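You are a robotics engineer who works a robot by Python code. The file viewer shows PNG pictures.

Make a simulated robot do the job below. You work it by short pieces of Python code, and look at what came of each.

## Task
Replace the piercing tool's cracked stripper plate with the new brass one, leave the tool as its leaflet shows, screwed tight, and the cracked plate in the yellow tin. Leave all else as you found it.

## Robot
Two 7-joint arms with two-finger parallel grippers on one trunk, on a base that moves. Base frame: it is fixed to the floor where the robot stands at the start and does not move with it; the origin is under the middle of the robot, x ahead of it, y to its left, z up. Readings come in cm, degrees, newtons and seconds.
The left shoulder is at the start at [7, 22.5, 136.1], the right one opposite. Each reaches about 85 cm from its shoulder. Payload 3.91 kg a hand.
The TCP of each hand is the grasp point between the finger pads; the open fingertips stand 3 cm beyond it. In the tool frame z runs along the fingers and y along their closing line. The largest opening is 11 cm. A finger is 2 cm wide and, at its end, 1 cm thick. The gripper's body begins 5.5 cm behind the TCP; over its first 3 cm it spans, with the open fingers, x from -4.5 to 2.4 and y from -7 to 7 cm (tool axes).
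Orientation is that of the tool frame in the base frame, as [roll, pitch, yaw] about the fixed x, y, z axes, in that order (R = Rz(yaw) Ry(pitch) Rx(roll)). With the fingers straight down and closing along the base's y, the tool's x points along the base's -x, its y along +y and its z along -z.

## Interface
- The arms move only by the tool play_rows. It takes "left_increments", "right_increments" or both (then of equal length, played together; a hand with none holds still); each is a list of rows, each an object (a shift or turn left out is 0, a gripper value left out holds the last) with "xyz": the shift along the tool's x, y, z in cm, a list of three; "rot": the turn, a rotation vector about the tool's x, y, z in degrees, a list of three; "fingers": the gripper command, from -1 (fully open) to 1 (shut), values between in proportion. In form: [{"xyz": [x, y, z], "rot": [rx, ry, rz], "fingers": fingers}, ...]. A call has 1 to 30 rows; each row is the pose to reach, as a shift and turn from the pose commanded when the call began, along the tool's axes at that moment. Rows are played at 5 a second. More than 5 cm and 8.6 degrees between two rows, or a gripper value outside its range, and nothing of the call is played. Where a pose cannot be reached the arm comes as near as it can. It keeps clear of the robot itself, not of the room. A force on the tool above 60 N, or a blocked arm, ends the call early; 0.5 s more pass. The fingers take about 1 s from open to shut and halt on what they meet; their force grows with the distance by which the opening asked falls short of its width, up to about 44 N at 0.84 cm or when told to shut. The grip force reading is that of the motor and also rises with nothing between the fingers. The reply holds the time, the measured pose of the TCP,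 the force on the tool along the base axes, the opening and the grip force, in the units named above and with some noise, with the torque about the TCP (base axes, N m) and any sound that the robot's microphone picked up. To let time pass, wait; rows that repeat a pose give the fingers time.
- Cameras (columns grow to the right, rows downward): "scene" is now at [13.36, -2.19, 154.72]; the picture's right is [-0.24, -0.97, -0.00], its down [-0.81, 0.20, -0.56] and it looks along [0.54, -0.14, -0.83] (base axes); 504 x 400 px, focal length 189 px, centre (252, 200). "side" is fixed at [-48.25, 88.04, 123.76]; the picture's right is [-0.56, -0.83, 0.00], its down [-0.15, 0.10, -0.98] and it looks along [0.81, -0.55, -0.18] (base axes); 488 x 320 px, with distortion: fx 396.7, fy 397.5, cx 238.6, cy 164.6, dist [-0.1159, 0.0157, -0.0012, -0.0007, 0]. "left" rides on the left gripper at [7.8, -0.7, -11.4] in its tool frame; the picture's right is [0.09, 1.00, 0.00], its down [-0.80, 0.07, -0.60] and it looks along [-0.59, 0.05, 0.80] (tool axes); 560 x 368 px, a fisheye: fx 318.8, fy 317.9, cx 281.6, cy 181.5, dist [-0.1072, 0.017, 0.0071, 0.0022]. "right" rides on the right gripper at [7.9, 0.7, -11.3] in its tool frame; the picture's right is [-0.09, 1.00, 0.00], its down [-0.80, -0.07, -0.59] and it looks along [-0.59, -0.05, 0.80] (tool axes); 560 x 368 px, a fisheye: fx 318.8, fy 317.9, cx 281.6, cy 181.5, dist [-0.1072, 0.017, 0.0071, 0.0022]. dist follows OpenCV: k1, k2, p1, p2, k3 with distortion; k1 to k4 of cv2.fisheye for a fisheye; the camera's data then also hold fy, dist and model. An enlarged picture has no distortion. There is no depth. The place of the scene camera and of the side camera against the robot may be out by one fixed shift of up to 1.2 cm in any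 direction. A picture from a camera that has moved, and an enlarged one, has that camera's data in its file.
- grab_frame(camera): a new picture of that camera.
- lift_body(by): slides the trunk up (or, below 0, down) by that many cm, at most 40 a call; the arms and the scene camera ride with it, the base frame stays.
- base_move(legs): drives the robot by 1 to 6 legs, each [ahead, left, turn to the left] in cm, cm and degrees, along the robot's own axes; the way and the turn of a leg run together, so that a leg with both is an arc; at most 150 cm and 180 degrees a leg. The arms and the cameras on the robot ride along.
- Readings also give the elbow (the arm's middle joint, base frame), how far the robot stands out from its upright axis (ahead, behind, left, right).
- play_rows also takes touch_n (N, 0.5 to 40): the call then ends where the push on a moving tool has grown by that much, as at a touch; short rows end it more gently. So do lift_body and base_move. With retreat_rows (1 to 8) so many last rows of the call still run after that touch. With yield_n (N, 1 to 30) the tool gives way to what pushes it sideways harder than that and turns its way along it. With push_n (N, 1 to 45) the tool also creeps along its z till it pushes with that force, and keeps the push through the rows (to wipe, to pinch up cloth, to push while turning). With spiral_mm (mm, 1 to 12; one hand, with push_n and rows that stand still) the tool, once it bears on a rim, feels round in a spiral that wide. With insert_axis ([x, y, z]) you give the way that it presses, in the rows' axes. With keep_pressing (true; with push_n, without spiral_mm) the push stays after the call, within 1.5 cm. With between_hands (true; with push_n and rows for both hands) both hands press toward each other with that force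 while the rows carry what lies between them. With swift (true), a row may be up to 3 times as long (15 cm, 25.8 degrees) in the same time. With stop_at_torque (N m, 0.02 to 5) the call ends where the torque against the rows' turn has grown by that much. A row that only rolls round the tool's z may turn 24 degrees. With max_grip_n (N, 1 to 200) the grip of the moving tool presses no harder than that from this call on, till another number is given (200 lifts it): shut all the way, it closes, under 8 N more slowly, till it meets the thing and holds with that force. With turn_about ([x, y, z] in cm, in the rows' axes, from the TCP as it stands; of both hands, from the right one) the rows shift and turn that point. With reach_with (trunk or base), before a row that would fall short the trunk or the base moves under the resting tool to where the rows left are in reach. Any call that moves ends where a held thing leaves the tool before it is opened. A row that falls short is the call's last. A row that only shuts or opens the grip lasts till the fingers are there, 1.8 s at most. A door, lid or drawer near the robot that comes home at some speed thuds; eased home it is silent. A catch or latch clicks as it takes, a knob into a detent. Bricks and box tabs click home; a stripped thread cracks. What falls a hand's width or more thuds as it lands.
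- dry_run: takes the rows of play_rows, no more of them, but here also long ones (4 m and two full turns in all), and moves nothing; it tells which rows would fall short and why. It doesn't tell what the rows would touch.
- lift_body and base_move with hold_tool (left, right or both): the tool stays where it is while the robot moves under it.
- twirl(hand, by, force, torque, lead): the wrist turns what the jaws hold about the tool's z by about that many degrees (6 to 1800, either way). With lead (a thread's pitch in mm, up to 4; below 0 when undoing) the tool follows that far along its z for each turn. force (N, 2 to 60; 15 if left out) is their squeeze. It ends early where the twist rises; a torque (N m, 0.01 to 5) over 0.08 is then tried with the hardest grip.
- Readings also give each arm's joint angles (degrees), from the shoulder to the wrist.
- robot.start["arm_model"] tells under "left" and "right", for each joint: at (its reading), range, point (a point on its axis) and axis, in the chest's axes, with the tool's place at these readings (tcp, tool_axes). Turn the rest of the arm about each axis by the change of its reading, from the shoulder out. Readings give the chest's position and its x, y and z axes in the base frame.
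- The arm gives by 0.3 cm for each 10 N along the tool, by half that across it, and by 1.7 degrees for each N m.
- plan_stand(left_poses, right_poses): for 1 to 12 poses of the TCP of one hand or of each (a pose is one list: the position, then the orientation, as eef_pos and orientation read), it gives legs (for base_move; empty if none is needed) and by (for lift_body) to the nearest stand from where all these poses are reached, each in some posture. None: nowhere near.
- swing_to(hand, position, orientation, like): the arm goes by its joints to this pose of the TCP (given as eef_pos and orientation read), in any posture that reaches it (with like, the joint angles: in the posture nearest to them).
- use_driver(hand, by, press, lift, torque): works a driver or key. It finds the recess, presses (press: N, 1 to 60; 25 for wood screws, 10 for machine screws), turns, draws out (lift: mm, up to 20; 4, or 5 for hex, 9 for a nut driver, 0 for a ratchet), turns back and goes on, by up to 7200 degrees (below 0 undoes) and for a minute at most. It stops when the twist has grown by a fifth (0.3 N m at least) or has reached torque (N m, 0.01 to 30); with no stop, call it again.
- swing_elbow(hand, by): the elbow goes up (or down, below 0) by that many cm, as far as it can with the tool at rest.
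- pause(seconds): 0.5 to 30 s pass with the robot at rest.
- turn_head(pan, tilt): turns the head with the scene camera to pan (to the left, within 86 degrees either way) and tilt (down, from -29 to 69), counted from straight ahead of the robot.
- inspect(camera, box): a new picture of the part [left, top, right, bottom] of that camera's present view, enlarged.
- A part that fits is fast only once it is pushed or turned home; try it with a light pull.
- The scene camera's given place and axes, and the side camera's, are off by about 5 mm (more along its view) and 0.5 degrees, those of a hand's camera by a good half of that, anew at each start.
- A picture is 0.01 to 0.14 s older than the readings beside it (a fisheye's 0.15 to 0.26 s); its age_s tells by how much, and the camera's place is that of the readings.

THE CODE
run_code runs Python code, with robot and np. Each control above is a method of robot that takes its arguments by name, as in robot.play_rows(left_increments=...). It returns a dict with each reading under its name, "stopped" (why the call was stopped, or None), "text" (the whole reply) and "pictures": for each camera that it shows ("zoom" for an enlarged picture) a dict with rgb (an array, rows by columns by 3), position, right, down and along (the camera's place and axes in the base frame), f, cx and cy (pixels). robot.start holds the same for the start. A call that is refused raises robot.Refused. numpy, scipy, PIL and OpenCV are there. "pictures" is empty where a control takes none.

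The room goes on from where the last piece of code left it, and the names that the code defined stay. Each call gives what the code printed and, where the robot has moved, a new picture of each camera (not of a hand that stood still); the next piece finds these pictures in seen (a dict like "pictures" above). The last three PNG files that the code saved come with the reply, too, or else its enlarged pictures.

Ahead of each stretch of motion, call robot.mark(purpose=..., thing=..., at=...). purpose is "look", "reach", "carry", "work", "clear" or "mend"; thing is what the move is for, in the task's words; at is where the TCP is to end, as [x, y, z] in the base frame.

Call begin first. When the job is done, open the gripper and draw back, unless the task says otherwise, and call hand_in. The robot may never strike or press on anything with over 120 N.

Request:
begin()

```text
The code runs in /workdir/runs/start0.
time: 0.0
left_eef_pos: [60.86, 7.72, 104.03]
left_orientation: [179.9, -0.1, 180.0]
left_ft_force: [0.6, 0.7, 0.3]
left_torque: [0.0, 0.02, -0.03]
left_opening: 11.03
left_grip_force: 0.1
left_joint angles: [39.1, -12.6, -2.0, 66.7, -27.5, -108.6, 35.8]
left_elbow: [26.89, 15.9, 114.25]
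right_eef_pos: [38.74, -33.33, 112.12]
right_orientation: [179.9, -0.1, 180.0]
right_ft_force: [0.3, 0.1, -0.5]
right_torque: [0.01, 0.0, 0.01]
right_opening: 11.01
right_grip_force: 0.1
right_joint angles: [-25.8, 122.0, 17.0, 123.6, -63.6, 16.7, 139.6]
right_elbow: [15.78, -47.4, 150.11]
trunk travel left (down, up): [-85.6, 8.4]
robot x, y, heading: [-0.05, -0.04, 0.3]
stands out: [66.1, 26.5, 28.9, 56.0]
chest position: [0.63, -0.29, 136.07]
chest axes: [[1.0, 0.0, -0.004], [0.0, 1.0, 0.0016], [0.004, -0.0016, 1.0]]
head pan, tilt: [-14.1, 55.9]
at 0 s; pictures: scene, right, left, side
```

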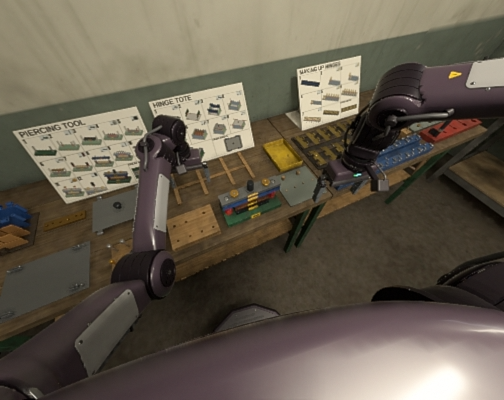

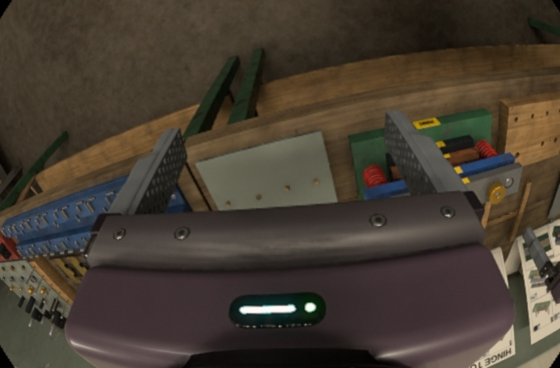

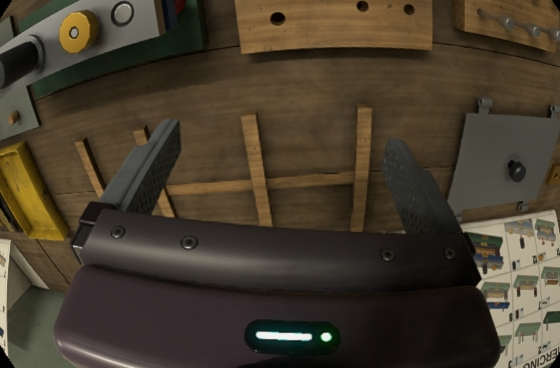

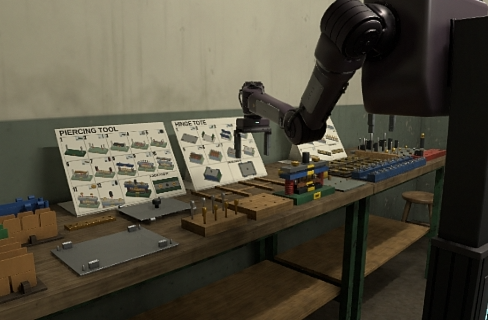

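```python
from PIL import Image
print(robot.start.keys())
print(robot.start["arm_model"])
def save(p,name,scale=1):
    im=Image.fromarray(p['rgb'].astype(np.uint8))
    if scale!=1: im=im.resize((int(im.width*scale),int(im.height*scale)),Image.LANCZOS)
    im.save(name)
r=robot.inspect(camera="scene",box=[10,100,160,210]); save(r['pictures']['zoom'],'a.png'); print(r['text']); print({k:v for k,v in r['pictures']['zoom'].items() if k!='rgb'}, r['pictures']['zoom']['rgb'].shape)
r=robot.inspect(camera="side",box=[50,115,195,220]); save(r['pictures']['zoom'],'b.png')
r=robot.inspect(camera="scene",box=[210,165,300,235]); save(r['pictures']['zoom'],'c.png')
```

```text
dict_keys(['stopped', 'text', 'time', 'left_eef_pos', 'left_orientation', 'left_ft_force', 'left_torque', 'left_opening', 'left_grip_force', 'left_joint angles', 'left_elbow', 'right_eef_pos', 'right_orientation', 'right_ft_force', 'right_torque', 'right_opening', 'right_grip_force', 'right_joint angles', 'right_elbow', 'trunk travel left (down, up)', 'robot x, y, heading', 'stands out', 'chest position', 'chest axes', 'head pan, tilt', 'pictures', 'arm_model'])
{'left': {'at': [39.14, -12.6, -1.96, 66.72, -27.54, -108.59, 35.84], 'range': [[-66.0, 170.0], [-23.0, 147.0], [-147.0, 147.0], [2.0, 144.0], [-84.0, 84.0], [-115.0, 115.0], [-172.0, 172.0]], 'point': [[6.45, 15.72, 0.02], [6.45, 22.72, 0.01], [12.02, 20.74, -6.78], [26.56, 16.07, -21.33], [54.17, 12.38, -14.97], [59.91, 8.22, -12.53], [59.95, 8.21, -18.03]], 'axis': [[0.0, -1.0, 0.0016], [0.773, 0.001, 0.6344], [-0.6191, 0.2193, 0.7541], [-0.1647, -0.9751, 0.1484], [-0.2652, 0.1887, 0.9456], [-0.5853, -0.8108, -0.0023], [-0.0071, 0.0022, 1.0]], 'slides': [False, False, False, False, False, False, False], 'tcp': [60.05, 8.18, -31.53], 'tool_axes': [[-1.0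, -0.0002, -0.0071], [-0.0002, 1.0, -0.0022], [0.0071, -0.0022, -1.0]]}, 'right': {'at': [-25.83, 121.95, 17.02, 123.61, -63.57, 16.69, 139.58], 'range': [[-66.0, 170.0], [-23.0, 147.0], [-147.0, 147.0], [2.0, 144.0], [-84.0, 84.0], [-115.0, 115.0], [-172.0, 172.0]], 'point': [[6.45, -15.28, 0.07], [6.45, -22.28, 0.08], [8.51, -29.91, 4.39], [15.25, -47.41, 14.06], [36.11, -31.6, 2.6], [37.8, -33.01, -4.57], [37.84, -33.03, -10.07]], 'axis': [[0.0, -1.0, 0.0016], [-0.9018, 0.0007, 0.4321], [0.2287, -0.8477, 0.4786], [0.0866, 0.5074, 0.8573], [0.7272, -0.6204, 0.2937], [0.6483, 0.7614, 0.0031], [0.0073, -0.0021, -1.0]], 'slides': [False, False, False, False, False, False, False], 'tcp': [37.94, -33.05, -23.57], 'tool_axes': [[-1.0, -0.0001, -0.0073], [-0.0001, 1.0, -0.0021], [0.0073, -0.0021, -1.0]]}}
3.36 times; it has an f, cx and cy of its own
{'position': array([ 13.36,  -2.19, 154.72]), 'right': array([-2.442e-01, -9.697e-01, -6.000e-04]), 'down': array([-0.8057,  0.2032, -0.5564]), 'along': array([ 0.5396, -0.1354, -0.8309]), 'f': 635.5, 'cx': 813.1, 'cy': 351.2, 'age_s': 0.051} (400, 504, 3)
at 0 s; pictures: a.png, b.png, c.png
```

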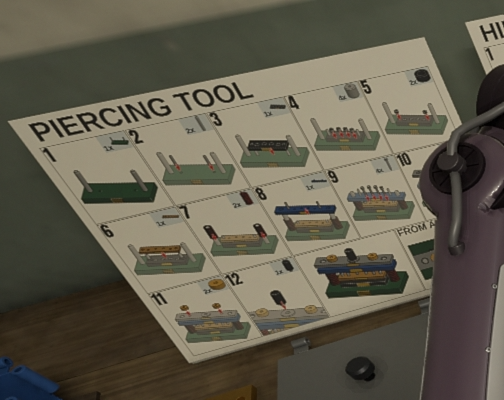

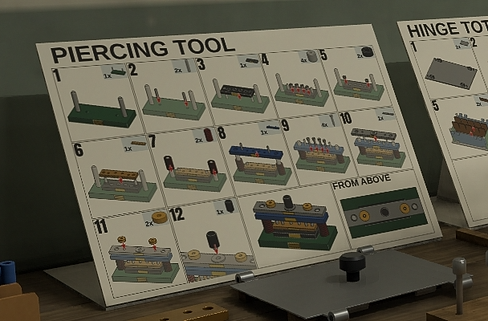

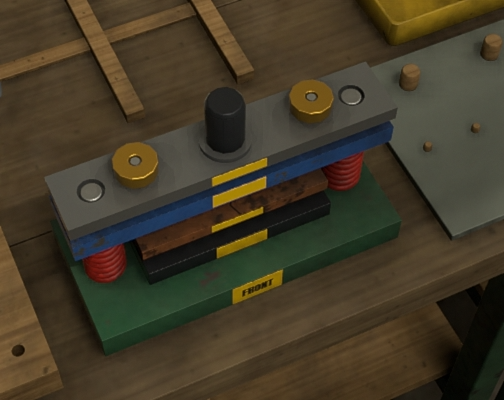

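```python
def zoom(cam,box,name=None,scale=1):
    r=robot.inspect(camera=cam,box=box); p=r['pictures']['zoom']
    if name: save(p,name,scale)
    return p
def multi(cam,boxes,name,cols=2,scale=1):
    ps=[zoom(cam,b) for b in boxes]
    h,w=ps[0]['rgb'].shape[:2]
    rows=(len(ps)+cols-1)//cols
    im=np.zeros((h*rows,w*cols,3),np.uint8)
    for i,p in enumerate(ps):
        im[(i//cols)*h:(i//cols)*h+p['rgb'].shape[0],(i%cols)*w:(i%cols)*w+p['rgb'].shape[1]]=p['rgb']
    im=Image.fromarray(im)
    if scale!=1: im=im.resize((int(im.width*scale),int(im.height*scale)),Image.LANCZOS)
    im.save(name); return ps
multi("side",[[55,130,115,170],[105,127,165,167],[60,155,120,195],[110,150,175,190]],'a.png',scale=1.5)
multi("side",[[68,180,128,220],[120,168,190,208],[58,200,128,245],[110,185,200,235]],'b.png',scale=1.5)
multi("scene",[[20,125,85,175],[70,110,145,165],[40,160,105,210],[85,145,150,200]],'c.png',scale=1.5)
```

```text
at 0 s; pictures: a.png, b.png, c.png
```

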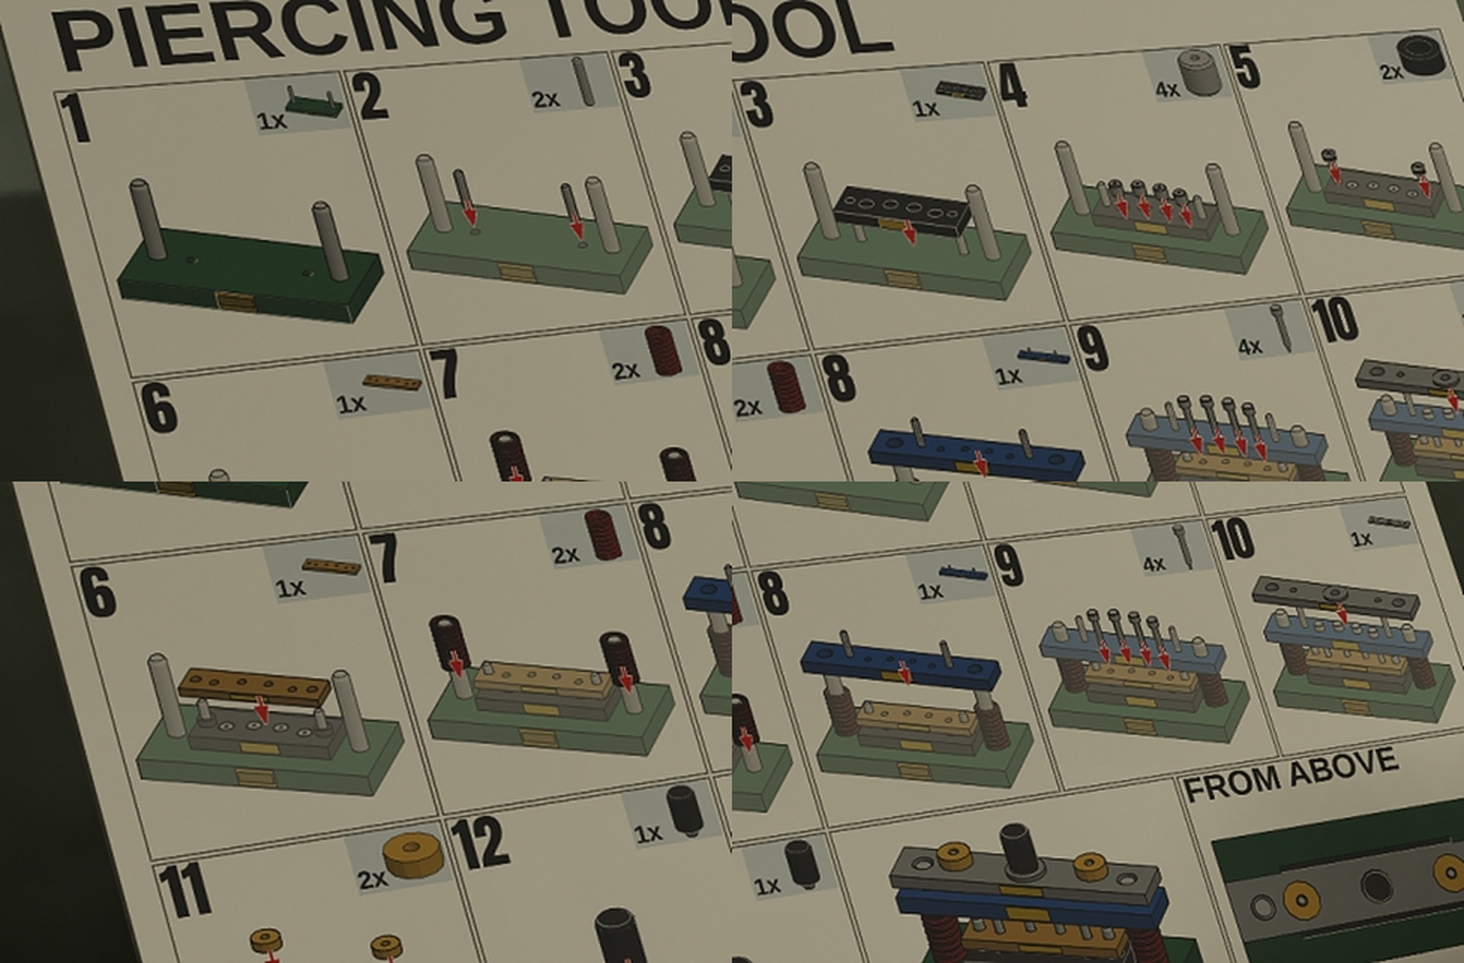

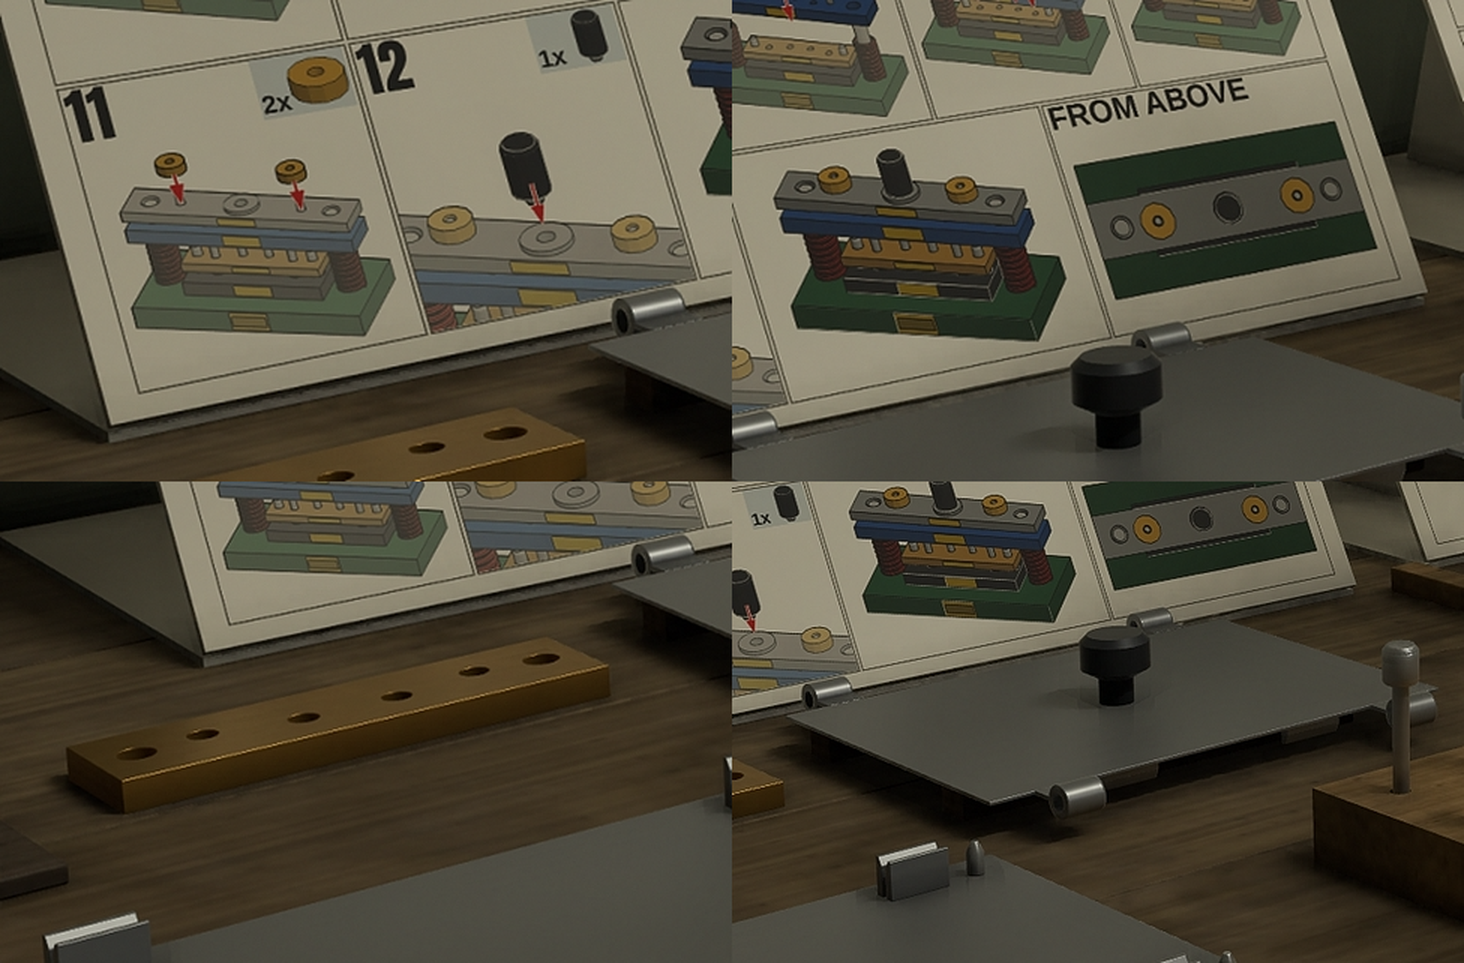

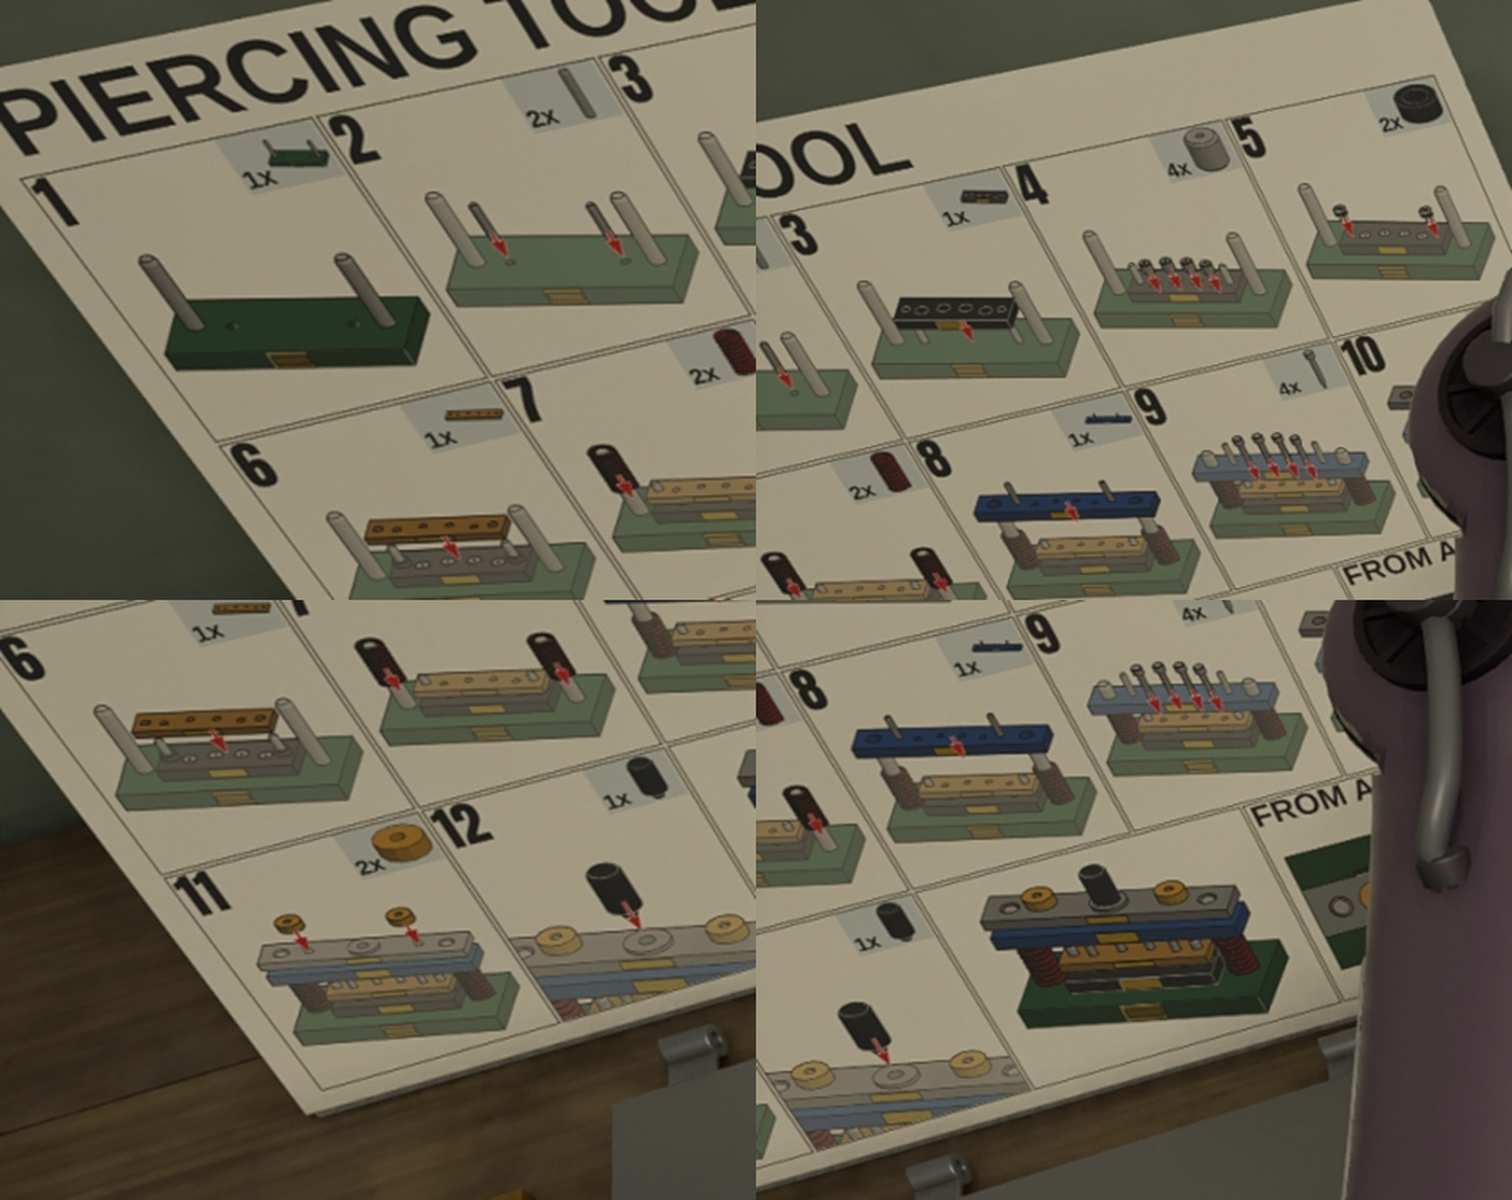

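```python
multi("scene",[[0,170,130,275],[90,170,220,275],[160,130,290,235],[240,120,370,225]],'a.png',scale=1.5)
multi("side",[[270,145,345,210],[175,180,300,245],[60,205,120,240],[330,130,450,200]],'b.png',scale=1.5)
multi("scene",[[38,200,95,240],[215,175,285,230],[255,130,320,180],[270,160,330,210]],'c.png',scale=1.5)
```

```text
at 0 s; pictures: a.png, b.png, c.png
```

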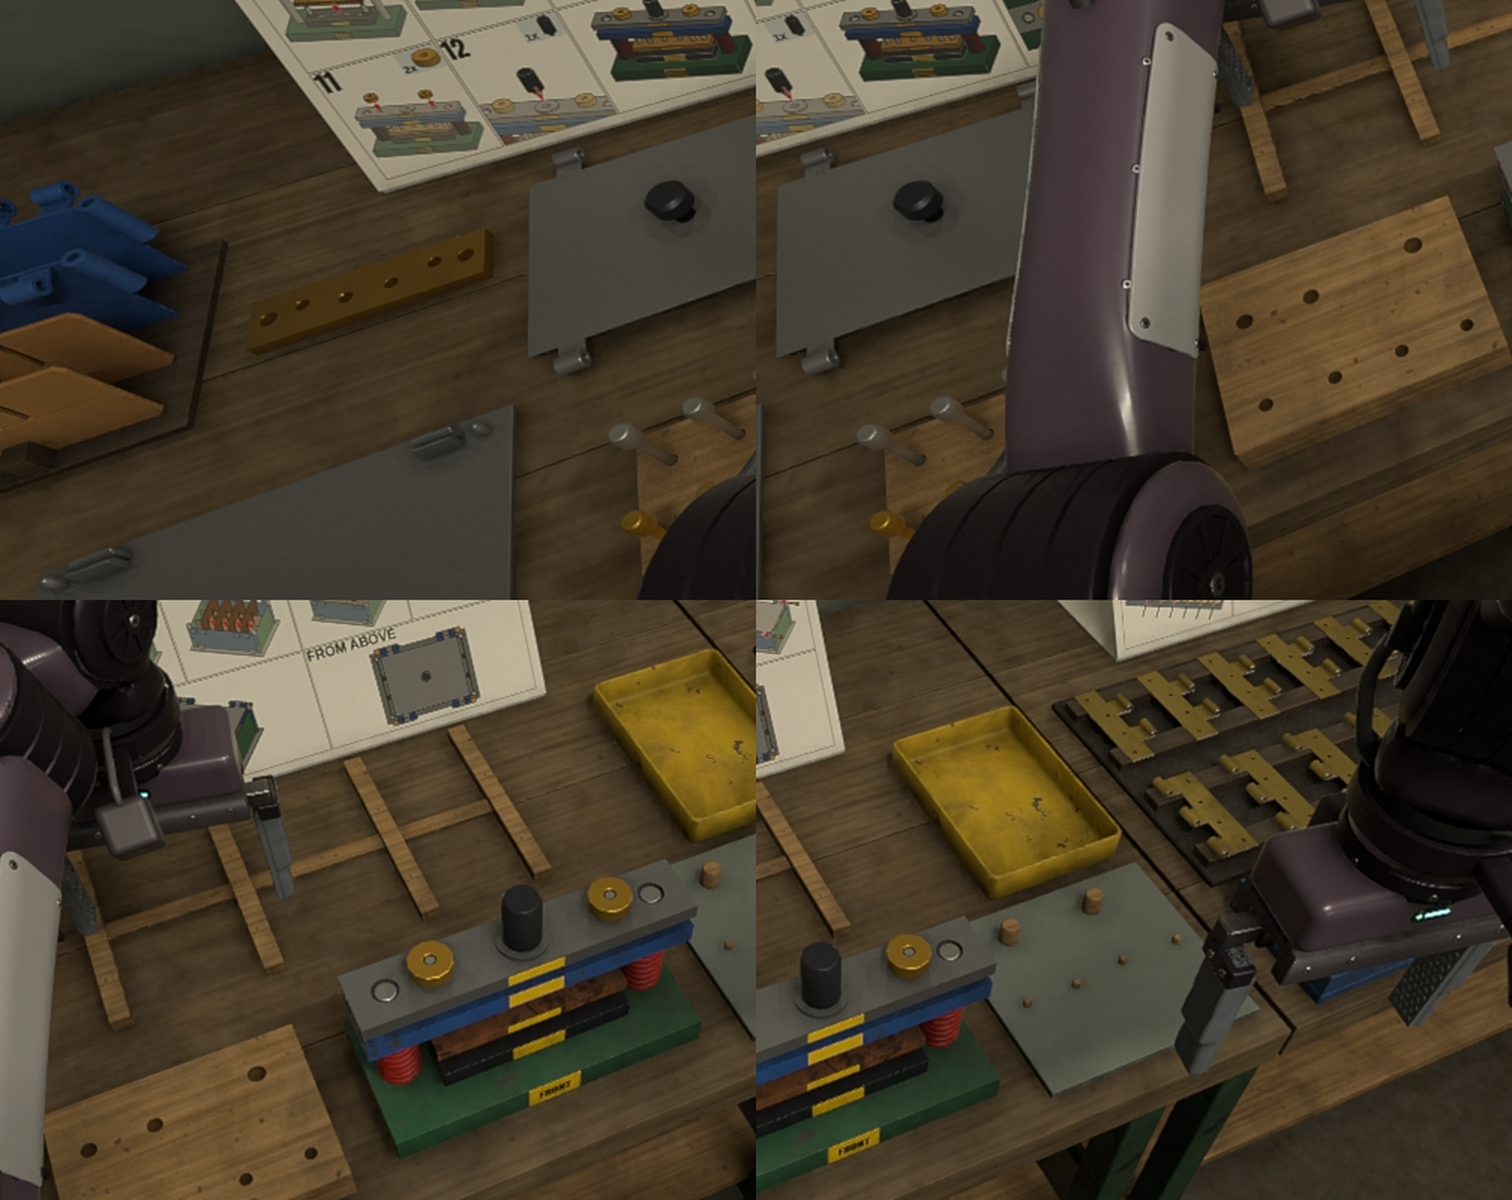

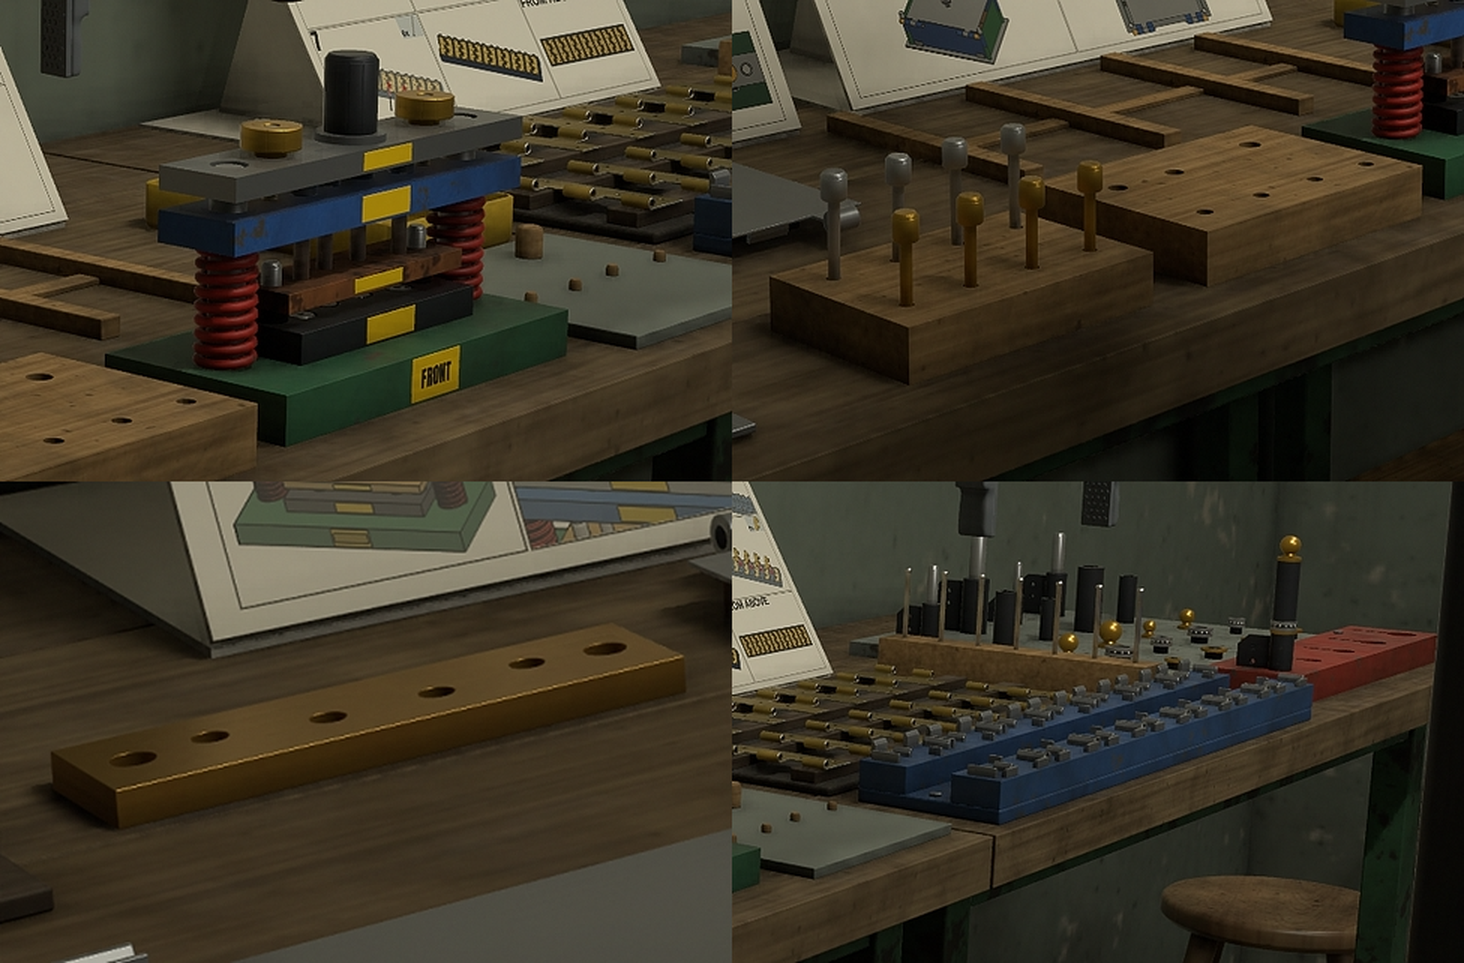

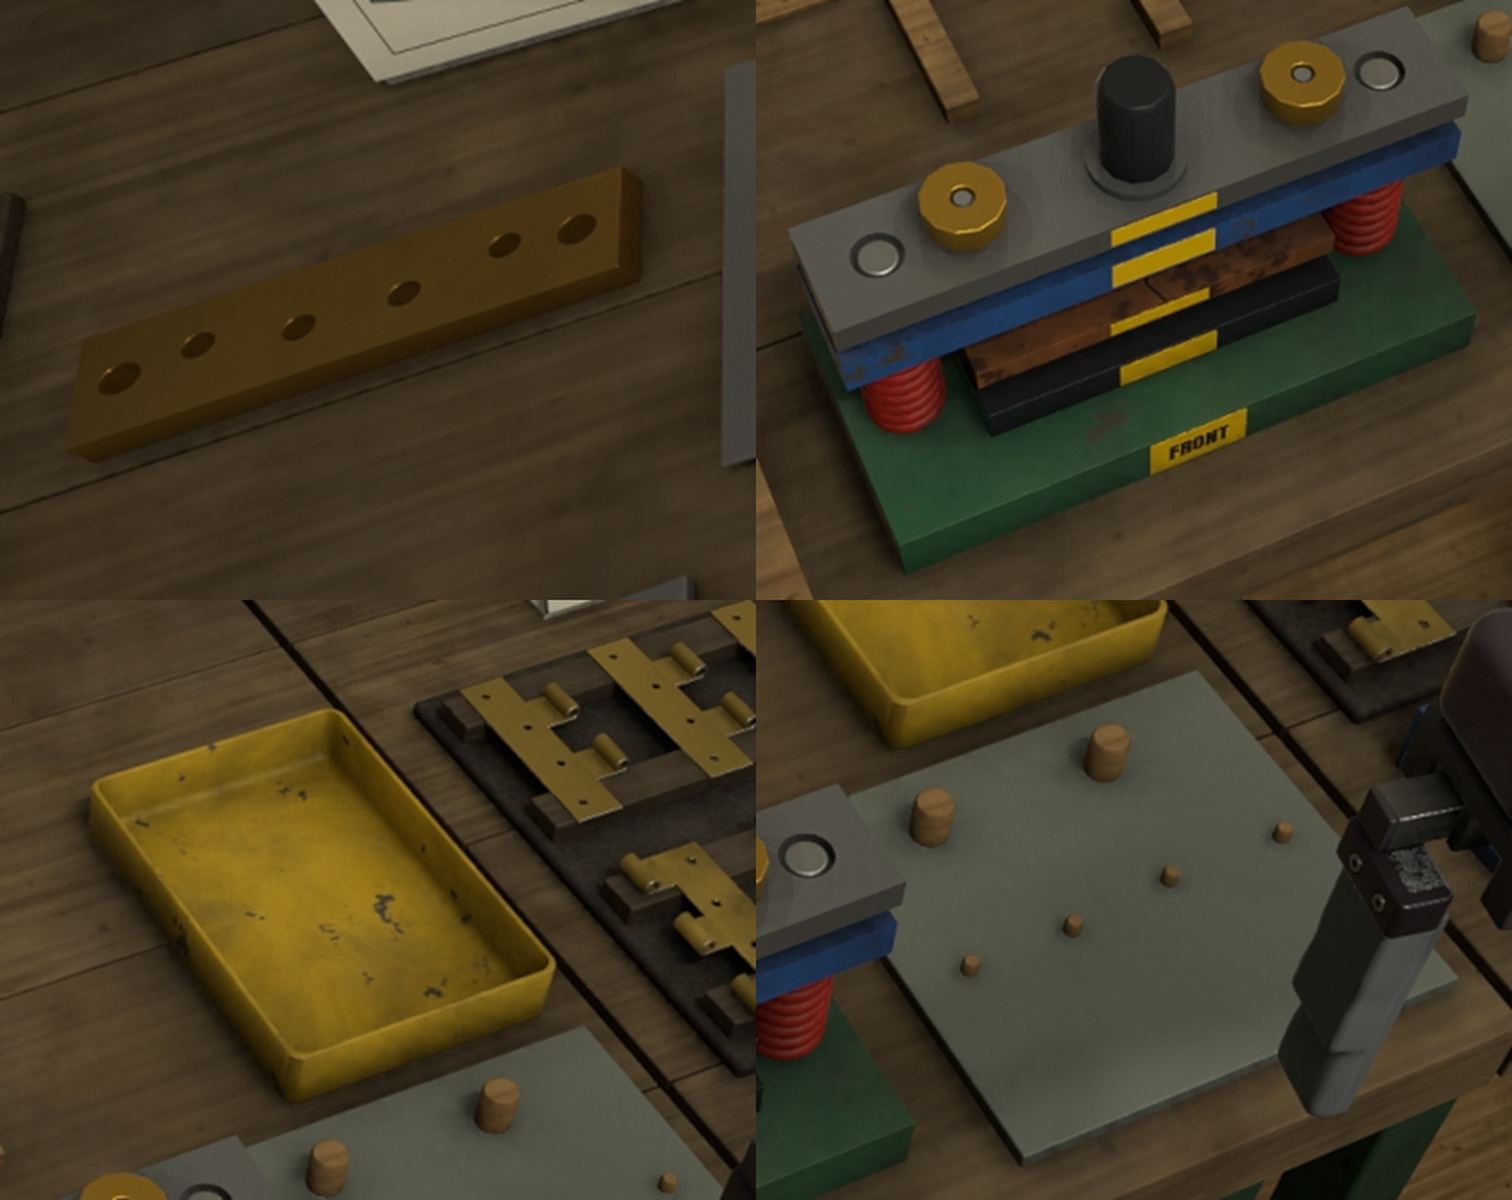

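```python
import cv2
def ray(p,u,v):
    if 'dist' in p and p.get('dist') is not None:
        K=np.array([[p['f'],0,p['cx']],[0,p.get('fy',p['f']),p['cy']],[0,0,1.]])
        pt=np.array([[[u,v]]],float)
        if 'fish' in str(p.get('model','')):
            n=cv2.fisheye.undistortPoints(pt,K,np.array(p['dist'],float).reshape(4,1))[0,0]
        else:
            n=cv2.undistortPoints(pt,K,np.array(p['dist'],float))[0,0]
    else:
        n=[(u-p['cx'])/p['f'],(v-p['cy'])/p['f']]
    d=np.array(p['along'])+n[0]*np.array(p['right'])+n[1]*np.array(p['down'])
    return np.array(p['position'],float),d/np.linalg.norm(d)
def onz(p,u,v,z):
    o,d=ray(p,u,v); return o+d*(z-o[2])/d[2]
def tri(*obs):
    A=np.zeros((3,3));b=np.zeros(3);rs=[]
    for p,u,v in obs:
        o,d=ray(p,u,v);M=np.eye(3)-np.outer(d,d);A+=M;b+=M@o;rs.append((o,M))
    X=np.linalg.solve(A,b)
    return X,[round(float(np.linalg.norm(M@(X-o))),2) for o,M in rs]
def proj(p,X):
    X=np.array(X,float)-np.array(p['position'])
    c=np.array([X@np.array(p['right']),X@np.array(p['down']),X@np.array(p['along'])])
    if 'dist' in p and p.get('dist') is not None:
        K=np.array([[p['f'],0,p['cx']],[0,p.get('fy',p['f']),p['cy']],[0,0,1.]])
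        if 'fish' in str(p.get('model','')):
            return cv2.fisheye.projectPoints(c.reshape(1,1,3),np.zeros(3),np.zeros(3),K,np.array(p['dist'],float))[0][0,0]
        return cv2.projectPoints(c.reshape(1,1,3),np.zeros(3),np.zeros(3),K,np.array(p['dist'],float))[0][0,0]
    return np.array([p['cx']+p['f']*c[0]/c[2],p['cy']+p['f']*c[1]/c[2]])
np.set_printoptions(precision=2,suppress=True)
S1=zoom("scene",[212,170,292,233],'a.png',2)
D1=zoom("side",[270,147,352,207],'b.png',2)
L1=zoom("left",[0,0,230,150],'c.png',2)
for p in (S1,D1,L1): print({k:v for k,v in p.items() if k!='rgb'},p['rgb'].shape)
print({k:v for k,v in robot.start['pictures']['left'].items() if k!='rgb'})
```

```text
{'position': array([ 13.36,  -2.19, 154.72]), 'right': array([-0.24, -0.97, -0.  ]), 'down': array([-0.81,  0.2 , -0.56]), 'along': array([ 0.54, -0.14, -0.83]), 'f': 1191.5, 'cx': 252.0, 'cy': 190.6, 'age_s': 0.051} (400, 504, 3)
{'position': array([-48.25,  88.04, 123.76]), 'right': array([-0.56, -0.83,  0.  ]), 'down': array([-0.15,  0.1 , -0.98]), 'along': array([ 0.81, -0.55, -0.18]), 'f': 2103.1, 'cx': -143.5, 'cy': 93.6, 'age_s': 0.092} (321, 488, 3)
{'position': array([ 53.01,   7.16, 115.55]), 'right': array([-0.09,  1.  ,  0.  ]), 'down': array([0.8 , 0.07, 0.59]), 'along': array([ 0.59,  0.05, -0.8 ]), 'f': 274.0, 'cx': 587.3, 'cy': 587.3, 'age_s': 0.164} (560, 560, 3)
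{'position': array([ 53.01,   7.16, 115.55]), 'right': array([-0.09,  1.  ,  0.  ]), 'down': array([0.8 , 0.07, 0.59]), 'along': array([ 0.59,  0.05, -0.8 ]), 'f': 318.8, 'cx': 281.6, 'cy': 181.5, 'fy': 317.9, 'dist': array([-0.11,  0.02,  0.01,  0.  ]), 'model': 'fisheye', 'age_s': 0.164}
at 0 s; pictures: a.png, b.png, c.png
```

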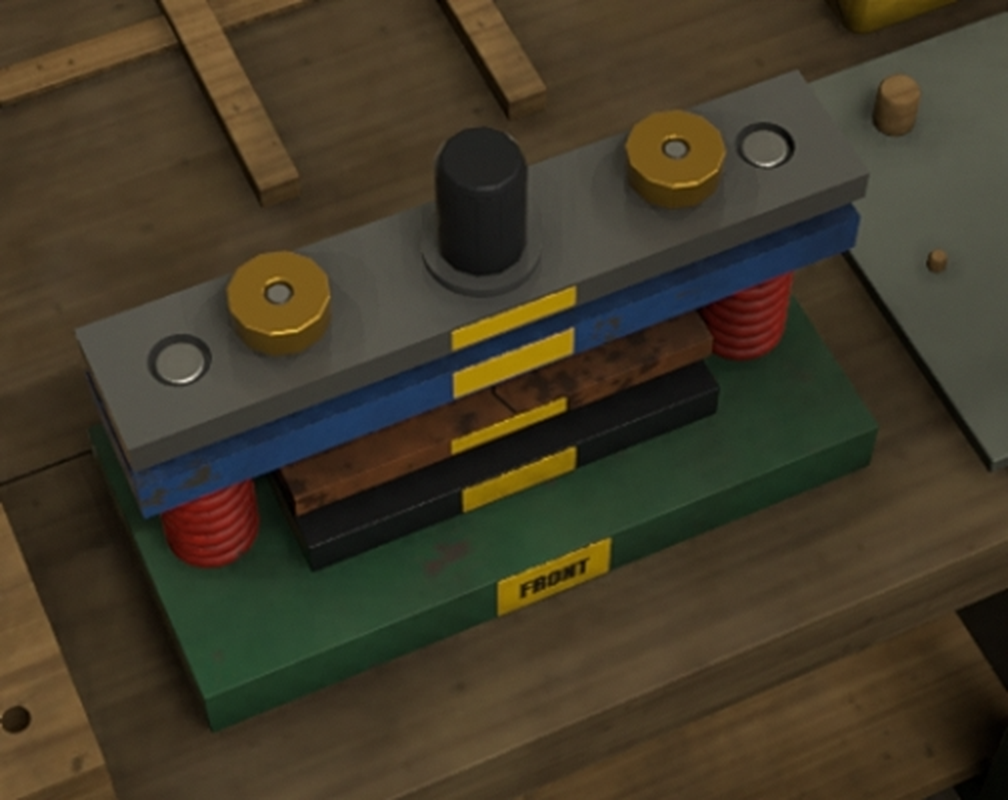

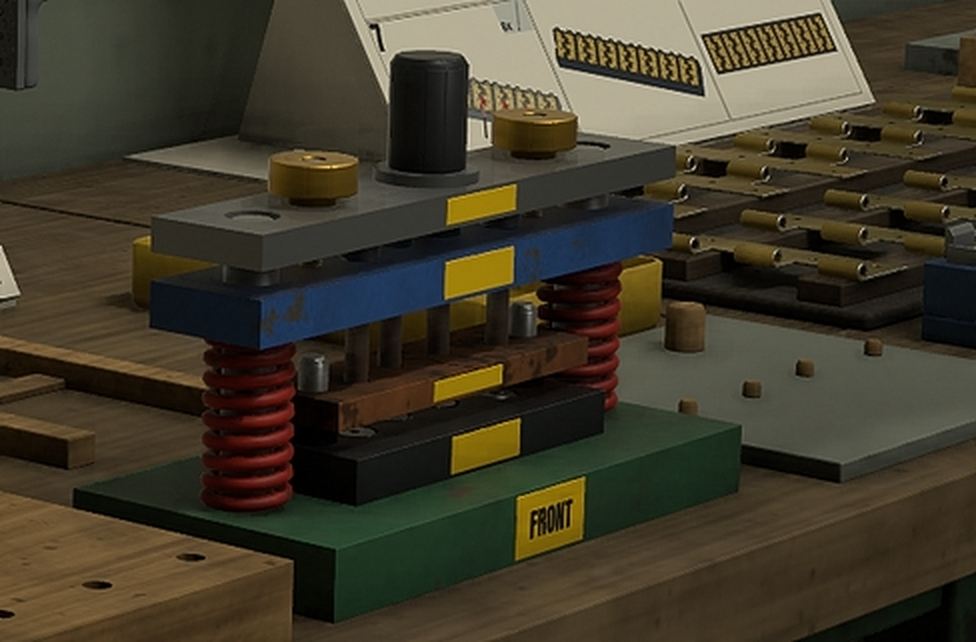

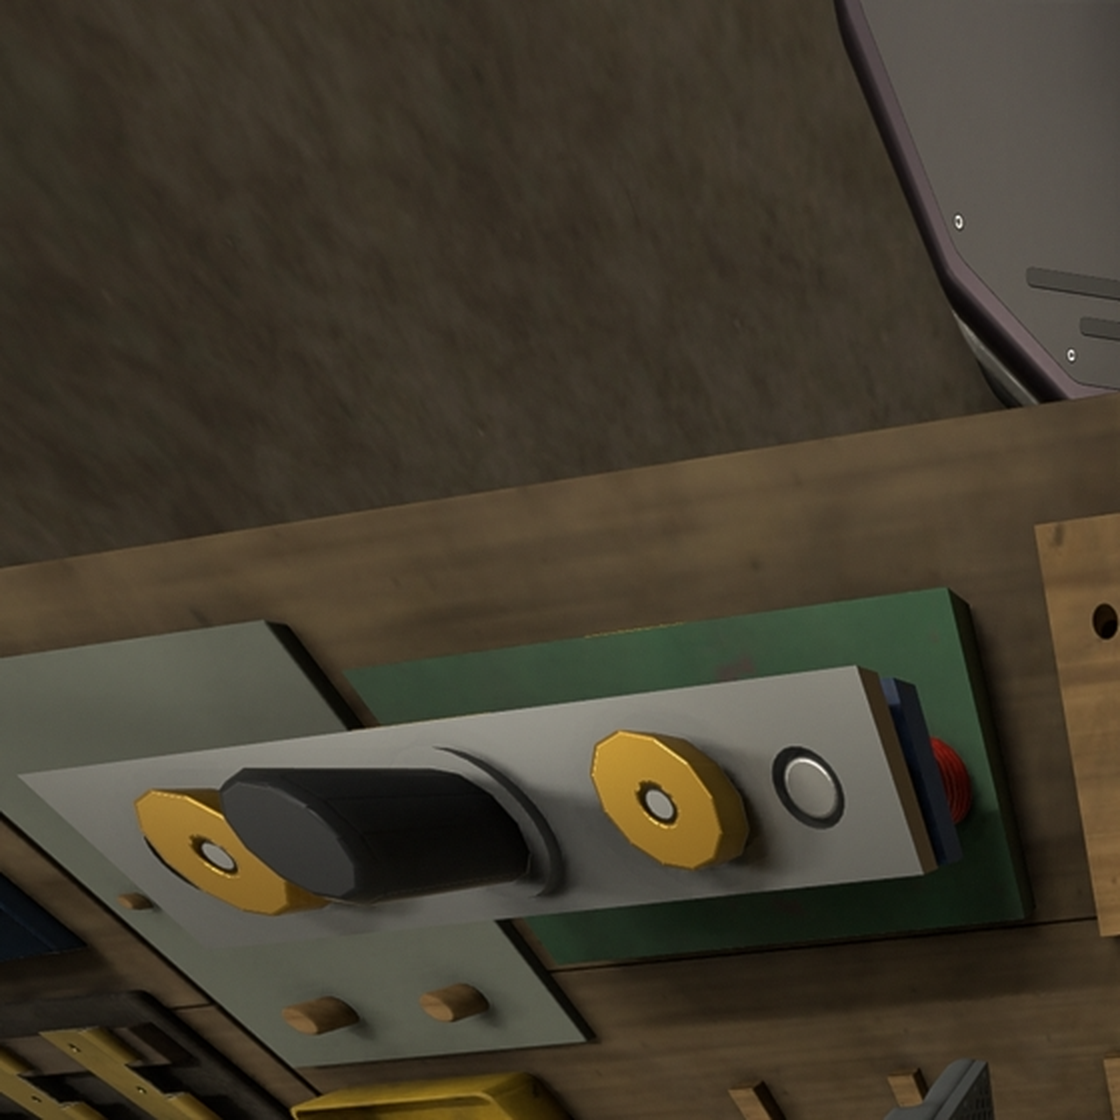

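```python
def T2(*obs,s=2):
    return tri(*[(p,(u+.5)/s-.5,(v+.5)/s-.5) for p,u,v in obs])
pts={
'top FL':[(S1,128,447),(D1,262,236),(L1,858,666)],
'top FR':[(S1,866,172),(D1,675,146),(L1,20,774)],
'top BL':[(S1,77,330),(D1,152,217),(L1,922,874)],
'base FL':[(S1,207,697),(D1,334,548),(L1,947,588)],
'base FLb':[(S1,215,731),(D1,334,622)],
'base FR':[(S1,876,428),(D1,741,424),(L1,345,670)],
'base BL':[(S1,91,428),(D1,74,489),(L1,1022,917)],
'nutL':[(S1,279,292),(D1,314,157),(L1,657,803)],
'nutR':[(S1,676,149),(D1,535,113),(L1,217,856)],
'shank':[(S1,481,157),(D1,429,55),(L1,288,835)],
'postL':[(S1,180,361),(L1,809,787)],
'strip FL top':[(S1,296,497),(D1,338,403)],
'strip FL bot':[(S1,299,513),(D1,338,431)],
'strip FR top':[(S1,709,338),(D1,587,336)],
'die FL top':[(S1,309,548),(D1,356,460)],
'die FR top':[(S1,718,391),(D1,604,389)],
'blue FL top':[(S1,137,484),(D1,260,300)],
'blue FL bot':[(S1,143,518),(D1,260,349)],
'blue FR bot':[(S1,856,245),(D1,672,246)],
}
for k,o in pts.items():
    print(k,*T2(*o), '| S+D',T2(*o[:2])[0], '| S+L', T2(o[0],o[2])[0] if len(o)>2 else '')
np.set_printoptions(precision=4,suppress=True); print(S1['right'],L1['right'],L1['along']); np.set_printoptions(precision=2,suppress=True)
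```

```text
top FL [51.38 -0.59 97.66] [0.43, 0.27, 0.29] | S+D [50.97 -0.46 97.88] | S+L [51.52 -0.74 96.86]
top FR [ 55.68 -24.    97.5 ] [0.36, 0.46, 0.43] | S+D [ 55.27 -23.86  97.94] | S+L [ 55.89 -24.47  96.75]
top BL [55.76  0.23 97.72] [0.46, 0.25, 0.27] | S+D [55.38  0.37 97.86] | S+L [56.03  0.05 96.86]
base FL [48.23 -1.22 87.89] [0.55, 0.34, 0.36] | S+D [47.74 -1.06 88.22] | S+L [48.33 -1.39 86.64]
base FLb [47.72 -1.08 85.8 ] [0.31, 0.31] | S+D [47.72 -1.08 85.8 ] | S+L 
base FR [ 52.46 -24.49  87.81] [0.48, 0.46, 0.48] | S+D [ 51.97 -24.32  88.31] | S+L [ 52.69 -25.07  86.7 ]
base BL [58.83  0.76 87.98] [0.47, 0.26, 0.26] | S+D [58.48  0.92 88.12] | S+L [59.19  0.59 86.86]
nutL [54.52 -5.6  99.23] [0.44, 0.32, 0.29] | S+D [54.12 -5.51 99.47] | S+L [54.74 -5.86 98.46]
nutR [ 56.86 -18.14  99.07] [0.43, 0.48, 0.42] | S+D [ 56.42 -18.02  99.48] | S+L [ 57.12 -18.59  98.27]
shank [ 55.66 -11.84 101.92] [0.37, 0.39, 0.3] | S+D [ 55.38 -11.8  102.2 ] | S+L [ 55.84 -12.17 101.29]
postL [54.15 -2.69 96.88] [0.21, 0.21] | S+D [54.15 -2.69 96.88] | S+L 
strip FL top [52.07 -5.   91.58] [0.31, 0.31] | S+D [52.07 -5.   91.58] | S+L 
strip FL bot [52.05 -5.02 90.64] [0.31, 0.31] | S+D [52.05 -5.02 90.64] | S+L 
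strip FR top [ 54.61 -19.11  91.67] [0.3, 0.3] | S+D [ 54.61 -19.11  91.67] | S+L 
die FL top [51.23 -5.11 89.81] [0.32, 0.32] | S+D [51.23 -5.11 89.81] | S+L 
die FR top [ 53.73 -19.23  89.89] [0.36, 0.36] | S+D [ 53.73 -19.23  89.89] | S+L 
blue FL top [51.01 -0.46 95.8 ] [0.25, 0.25] | S+D [51.01 -0.46 95.8 ] | S+L 
blue FL bot [50.83 -0.38 94.22] [0.28, 0.28] | S+D [50.83 -0.38 94.22] | S+L 
blue FR bot [ 55.26 -23.97  94.26] [0.33, 0.33] | S+D [ 55.26 -23.97  94.26] | S+L 
[-0.2442 -0.9697 -0.0006] [-0.0884  0.9961  0.0026] [ 0.5916  0.0546 -0.8044]
at 0 s; pictures: none, as the robot has not moved
```

```python
R1=zoom("right",[340,90,540,230],'a.png',2)
S2=zoom("scene",[36,195,100,240])
D2=zoom("side",[58,205,122,240])
S3=zoom("scene",[250,128,322,182])
D3=zoom("side",[288,148,328,174])
def tile(ps,name,cols=2,scale=1):
    h=max(p['rgb'].shape[0] for p in ps);w=max(p['rgb'].shape[1] for p in ps)
    rows=(len(ps)+cols-1)//cols
    im=np.zeros((h*rows,w*cols,3),np.uint8)
    for i,p in enumerate(ps):
        im[(i//cols)*h:(i//cols)*h+p['rgb'].shape[0],(i%cols)*w:(i%cols)*w+p['rgb'].shape[1]]=p['rgb']
    im=Image.fromarray(im)
    if scale!=1: im=im.resize((int(im.width*scale),int(im.height*scale)),Image.LANCZOS)
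    im.save(name); print('tile',w,h)
tile([S2,D2,S3,D3],'b.png',2,1.5)
D4=zoom("side",[290,165,330,192],'c.png',2.5)
```

```text
tile 504 400
at 0 s; pictures: a.png, b.png, c.png
```

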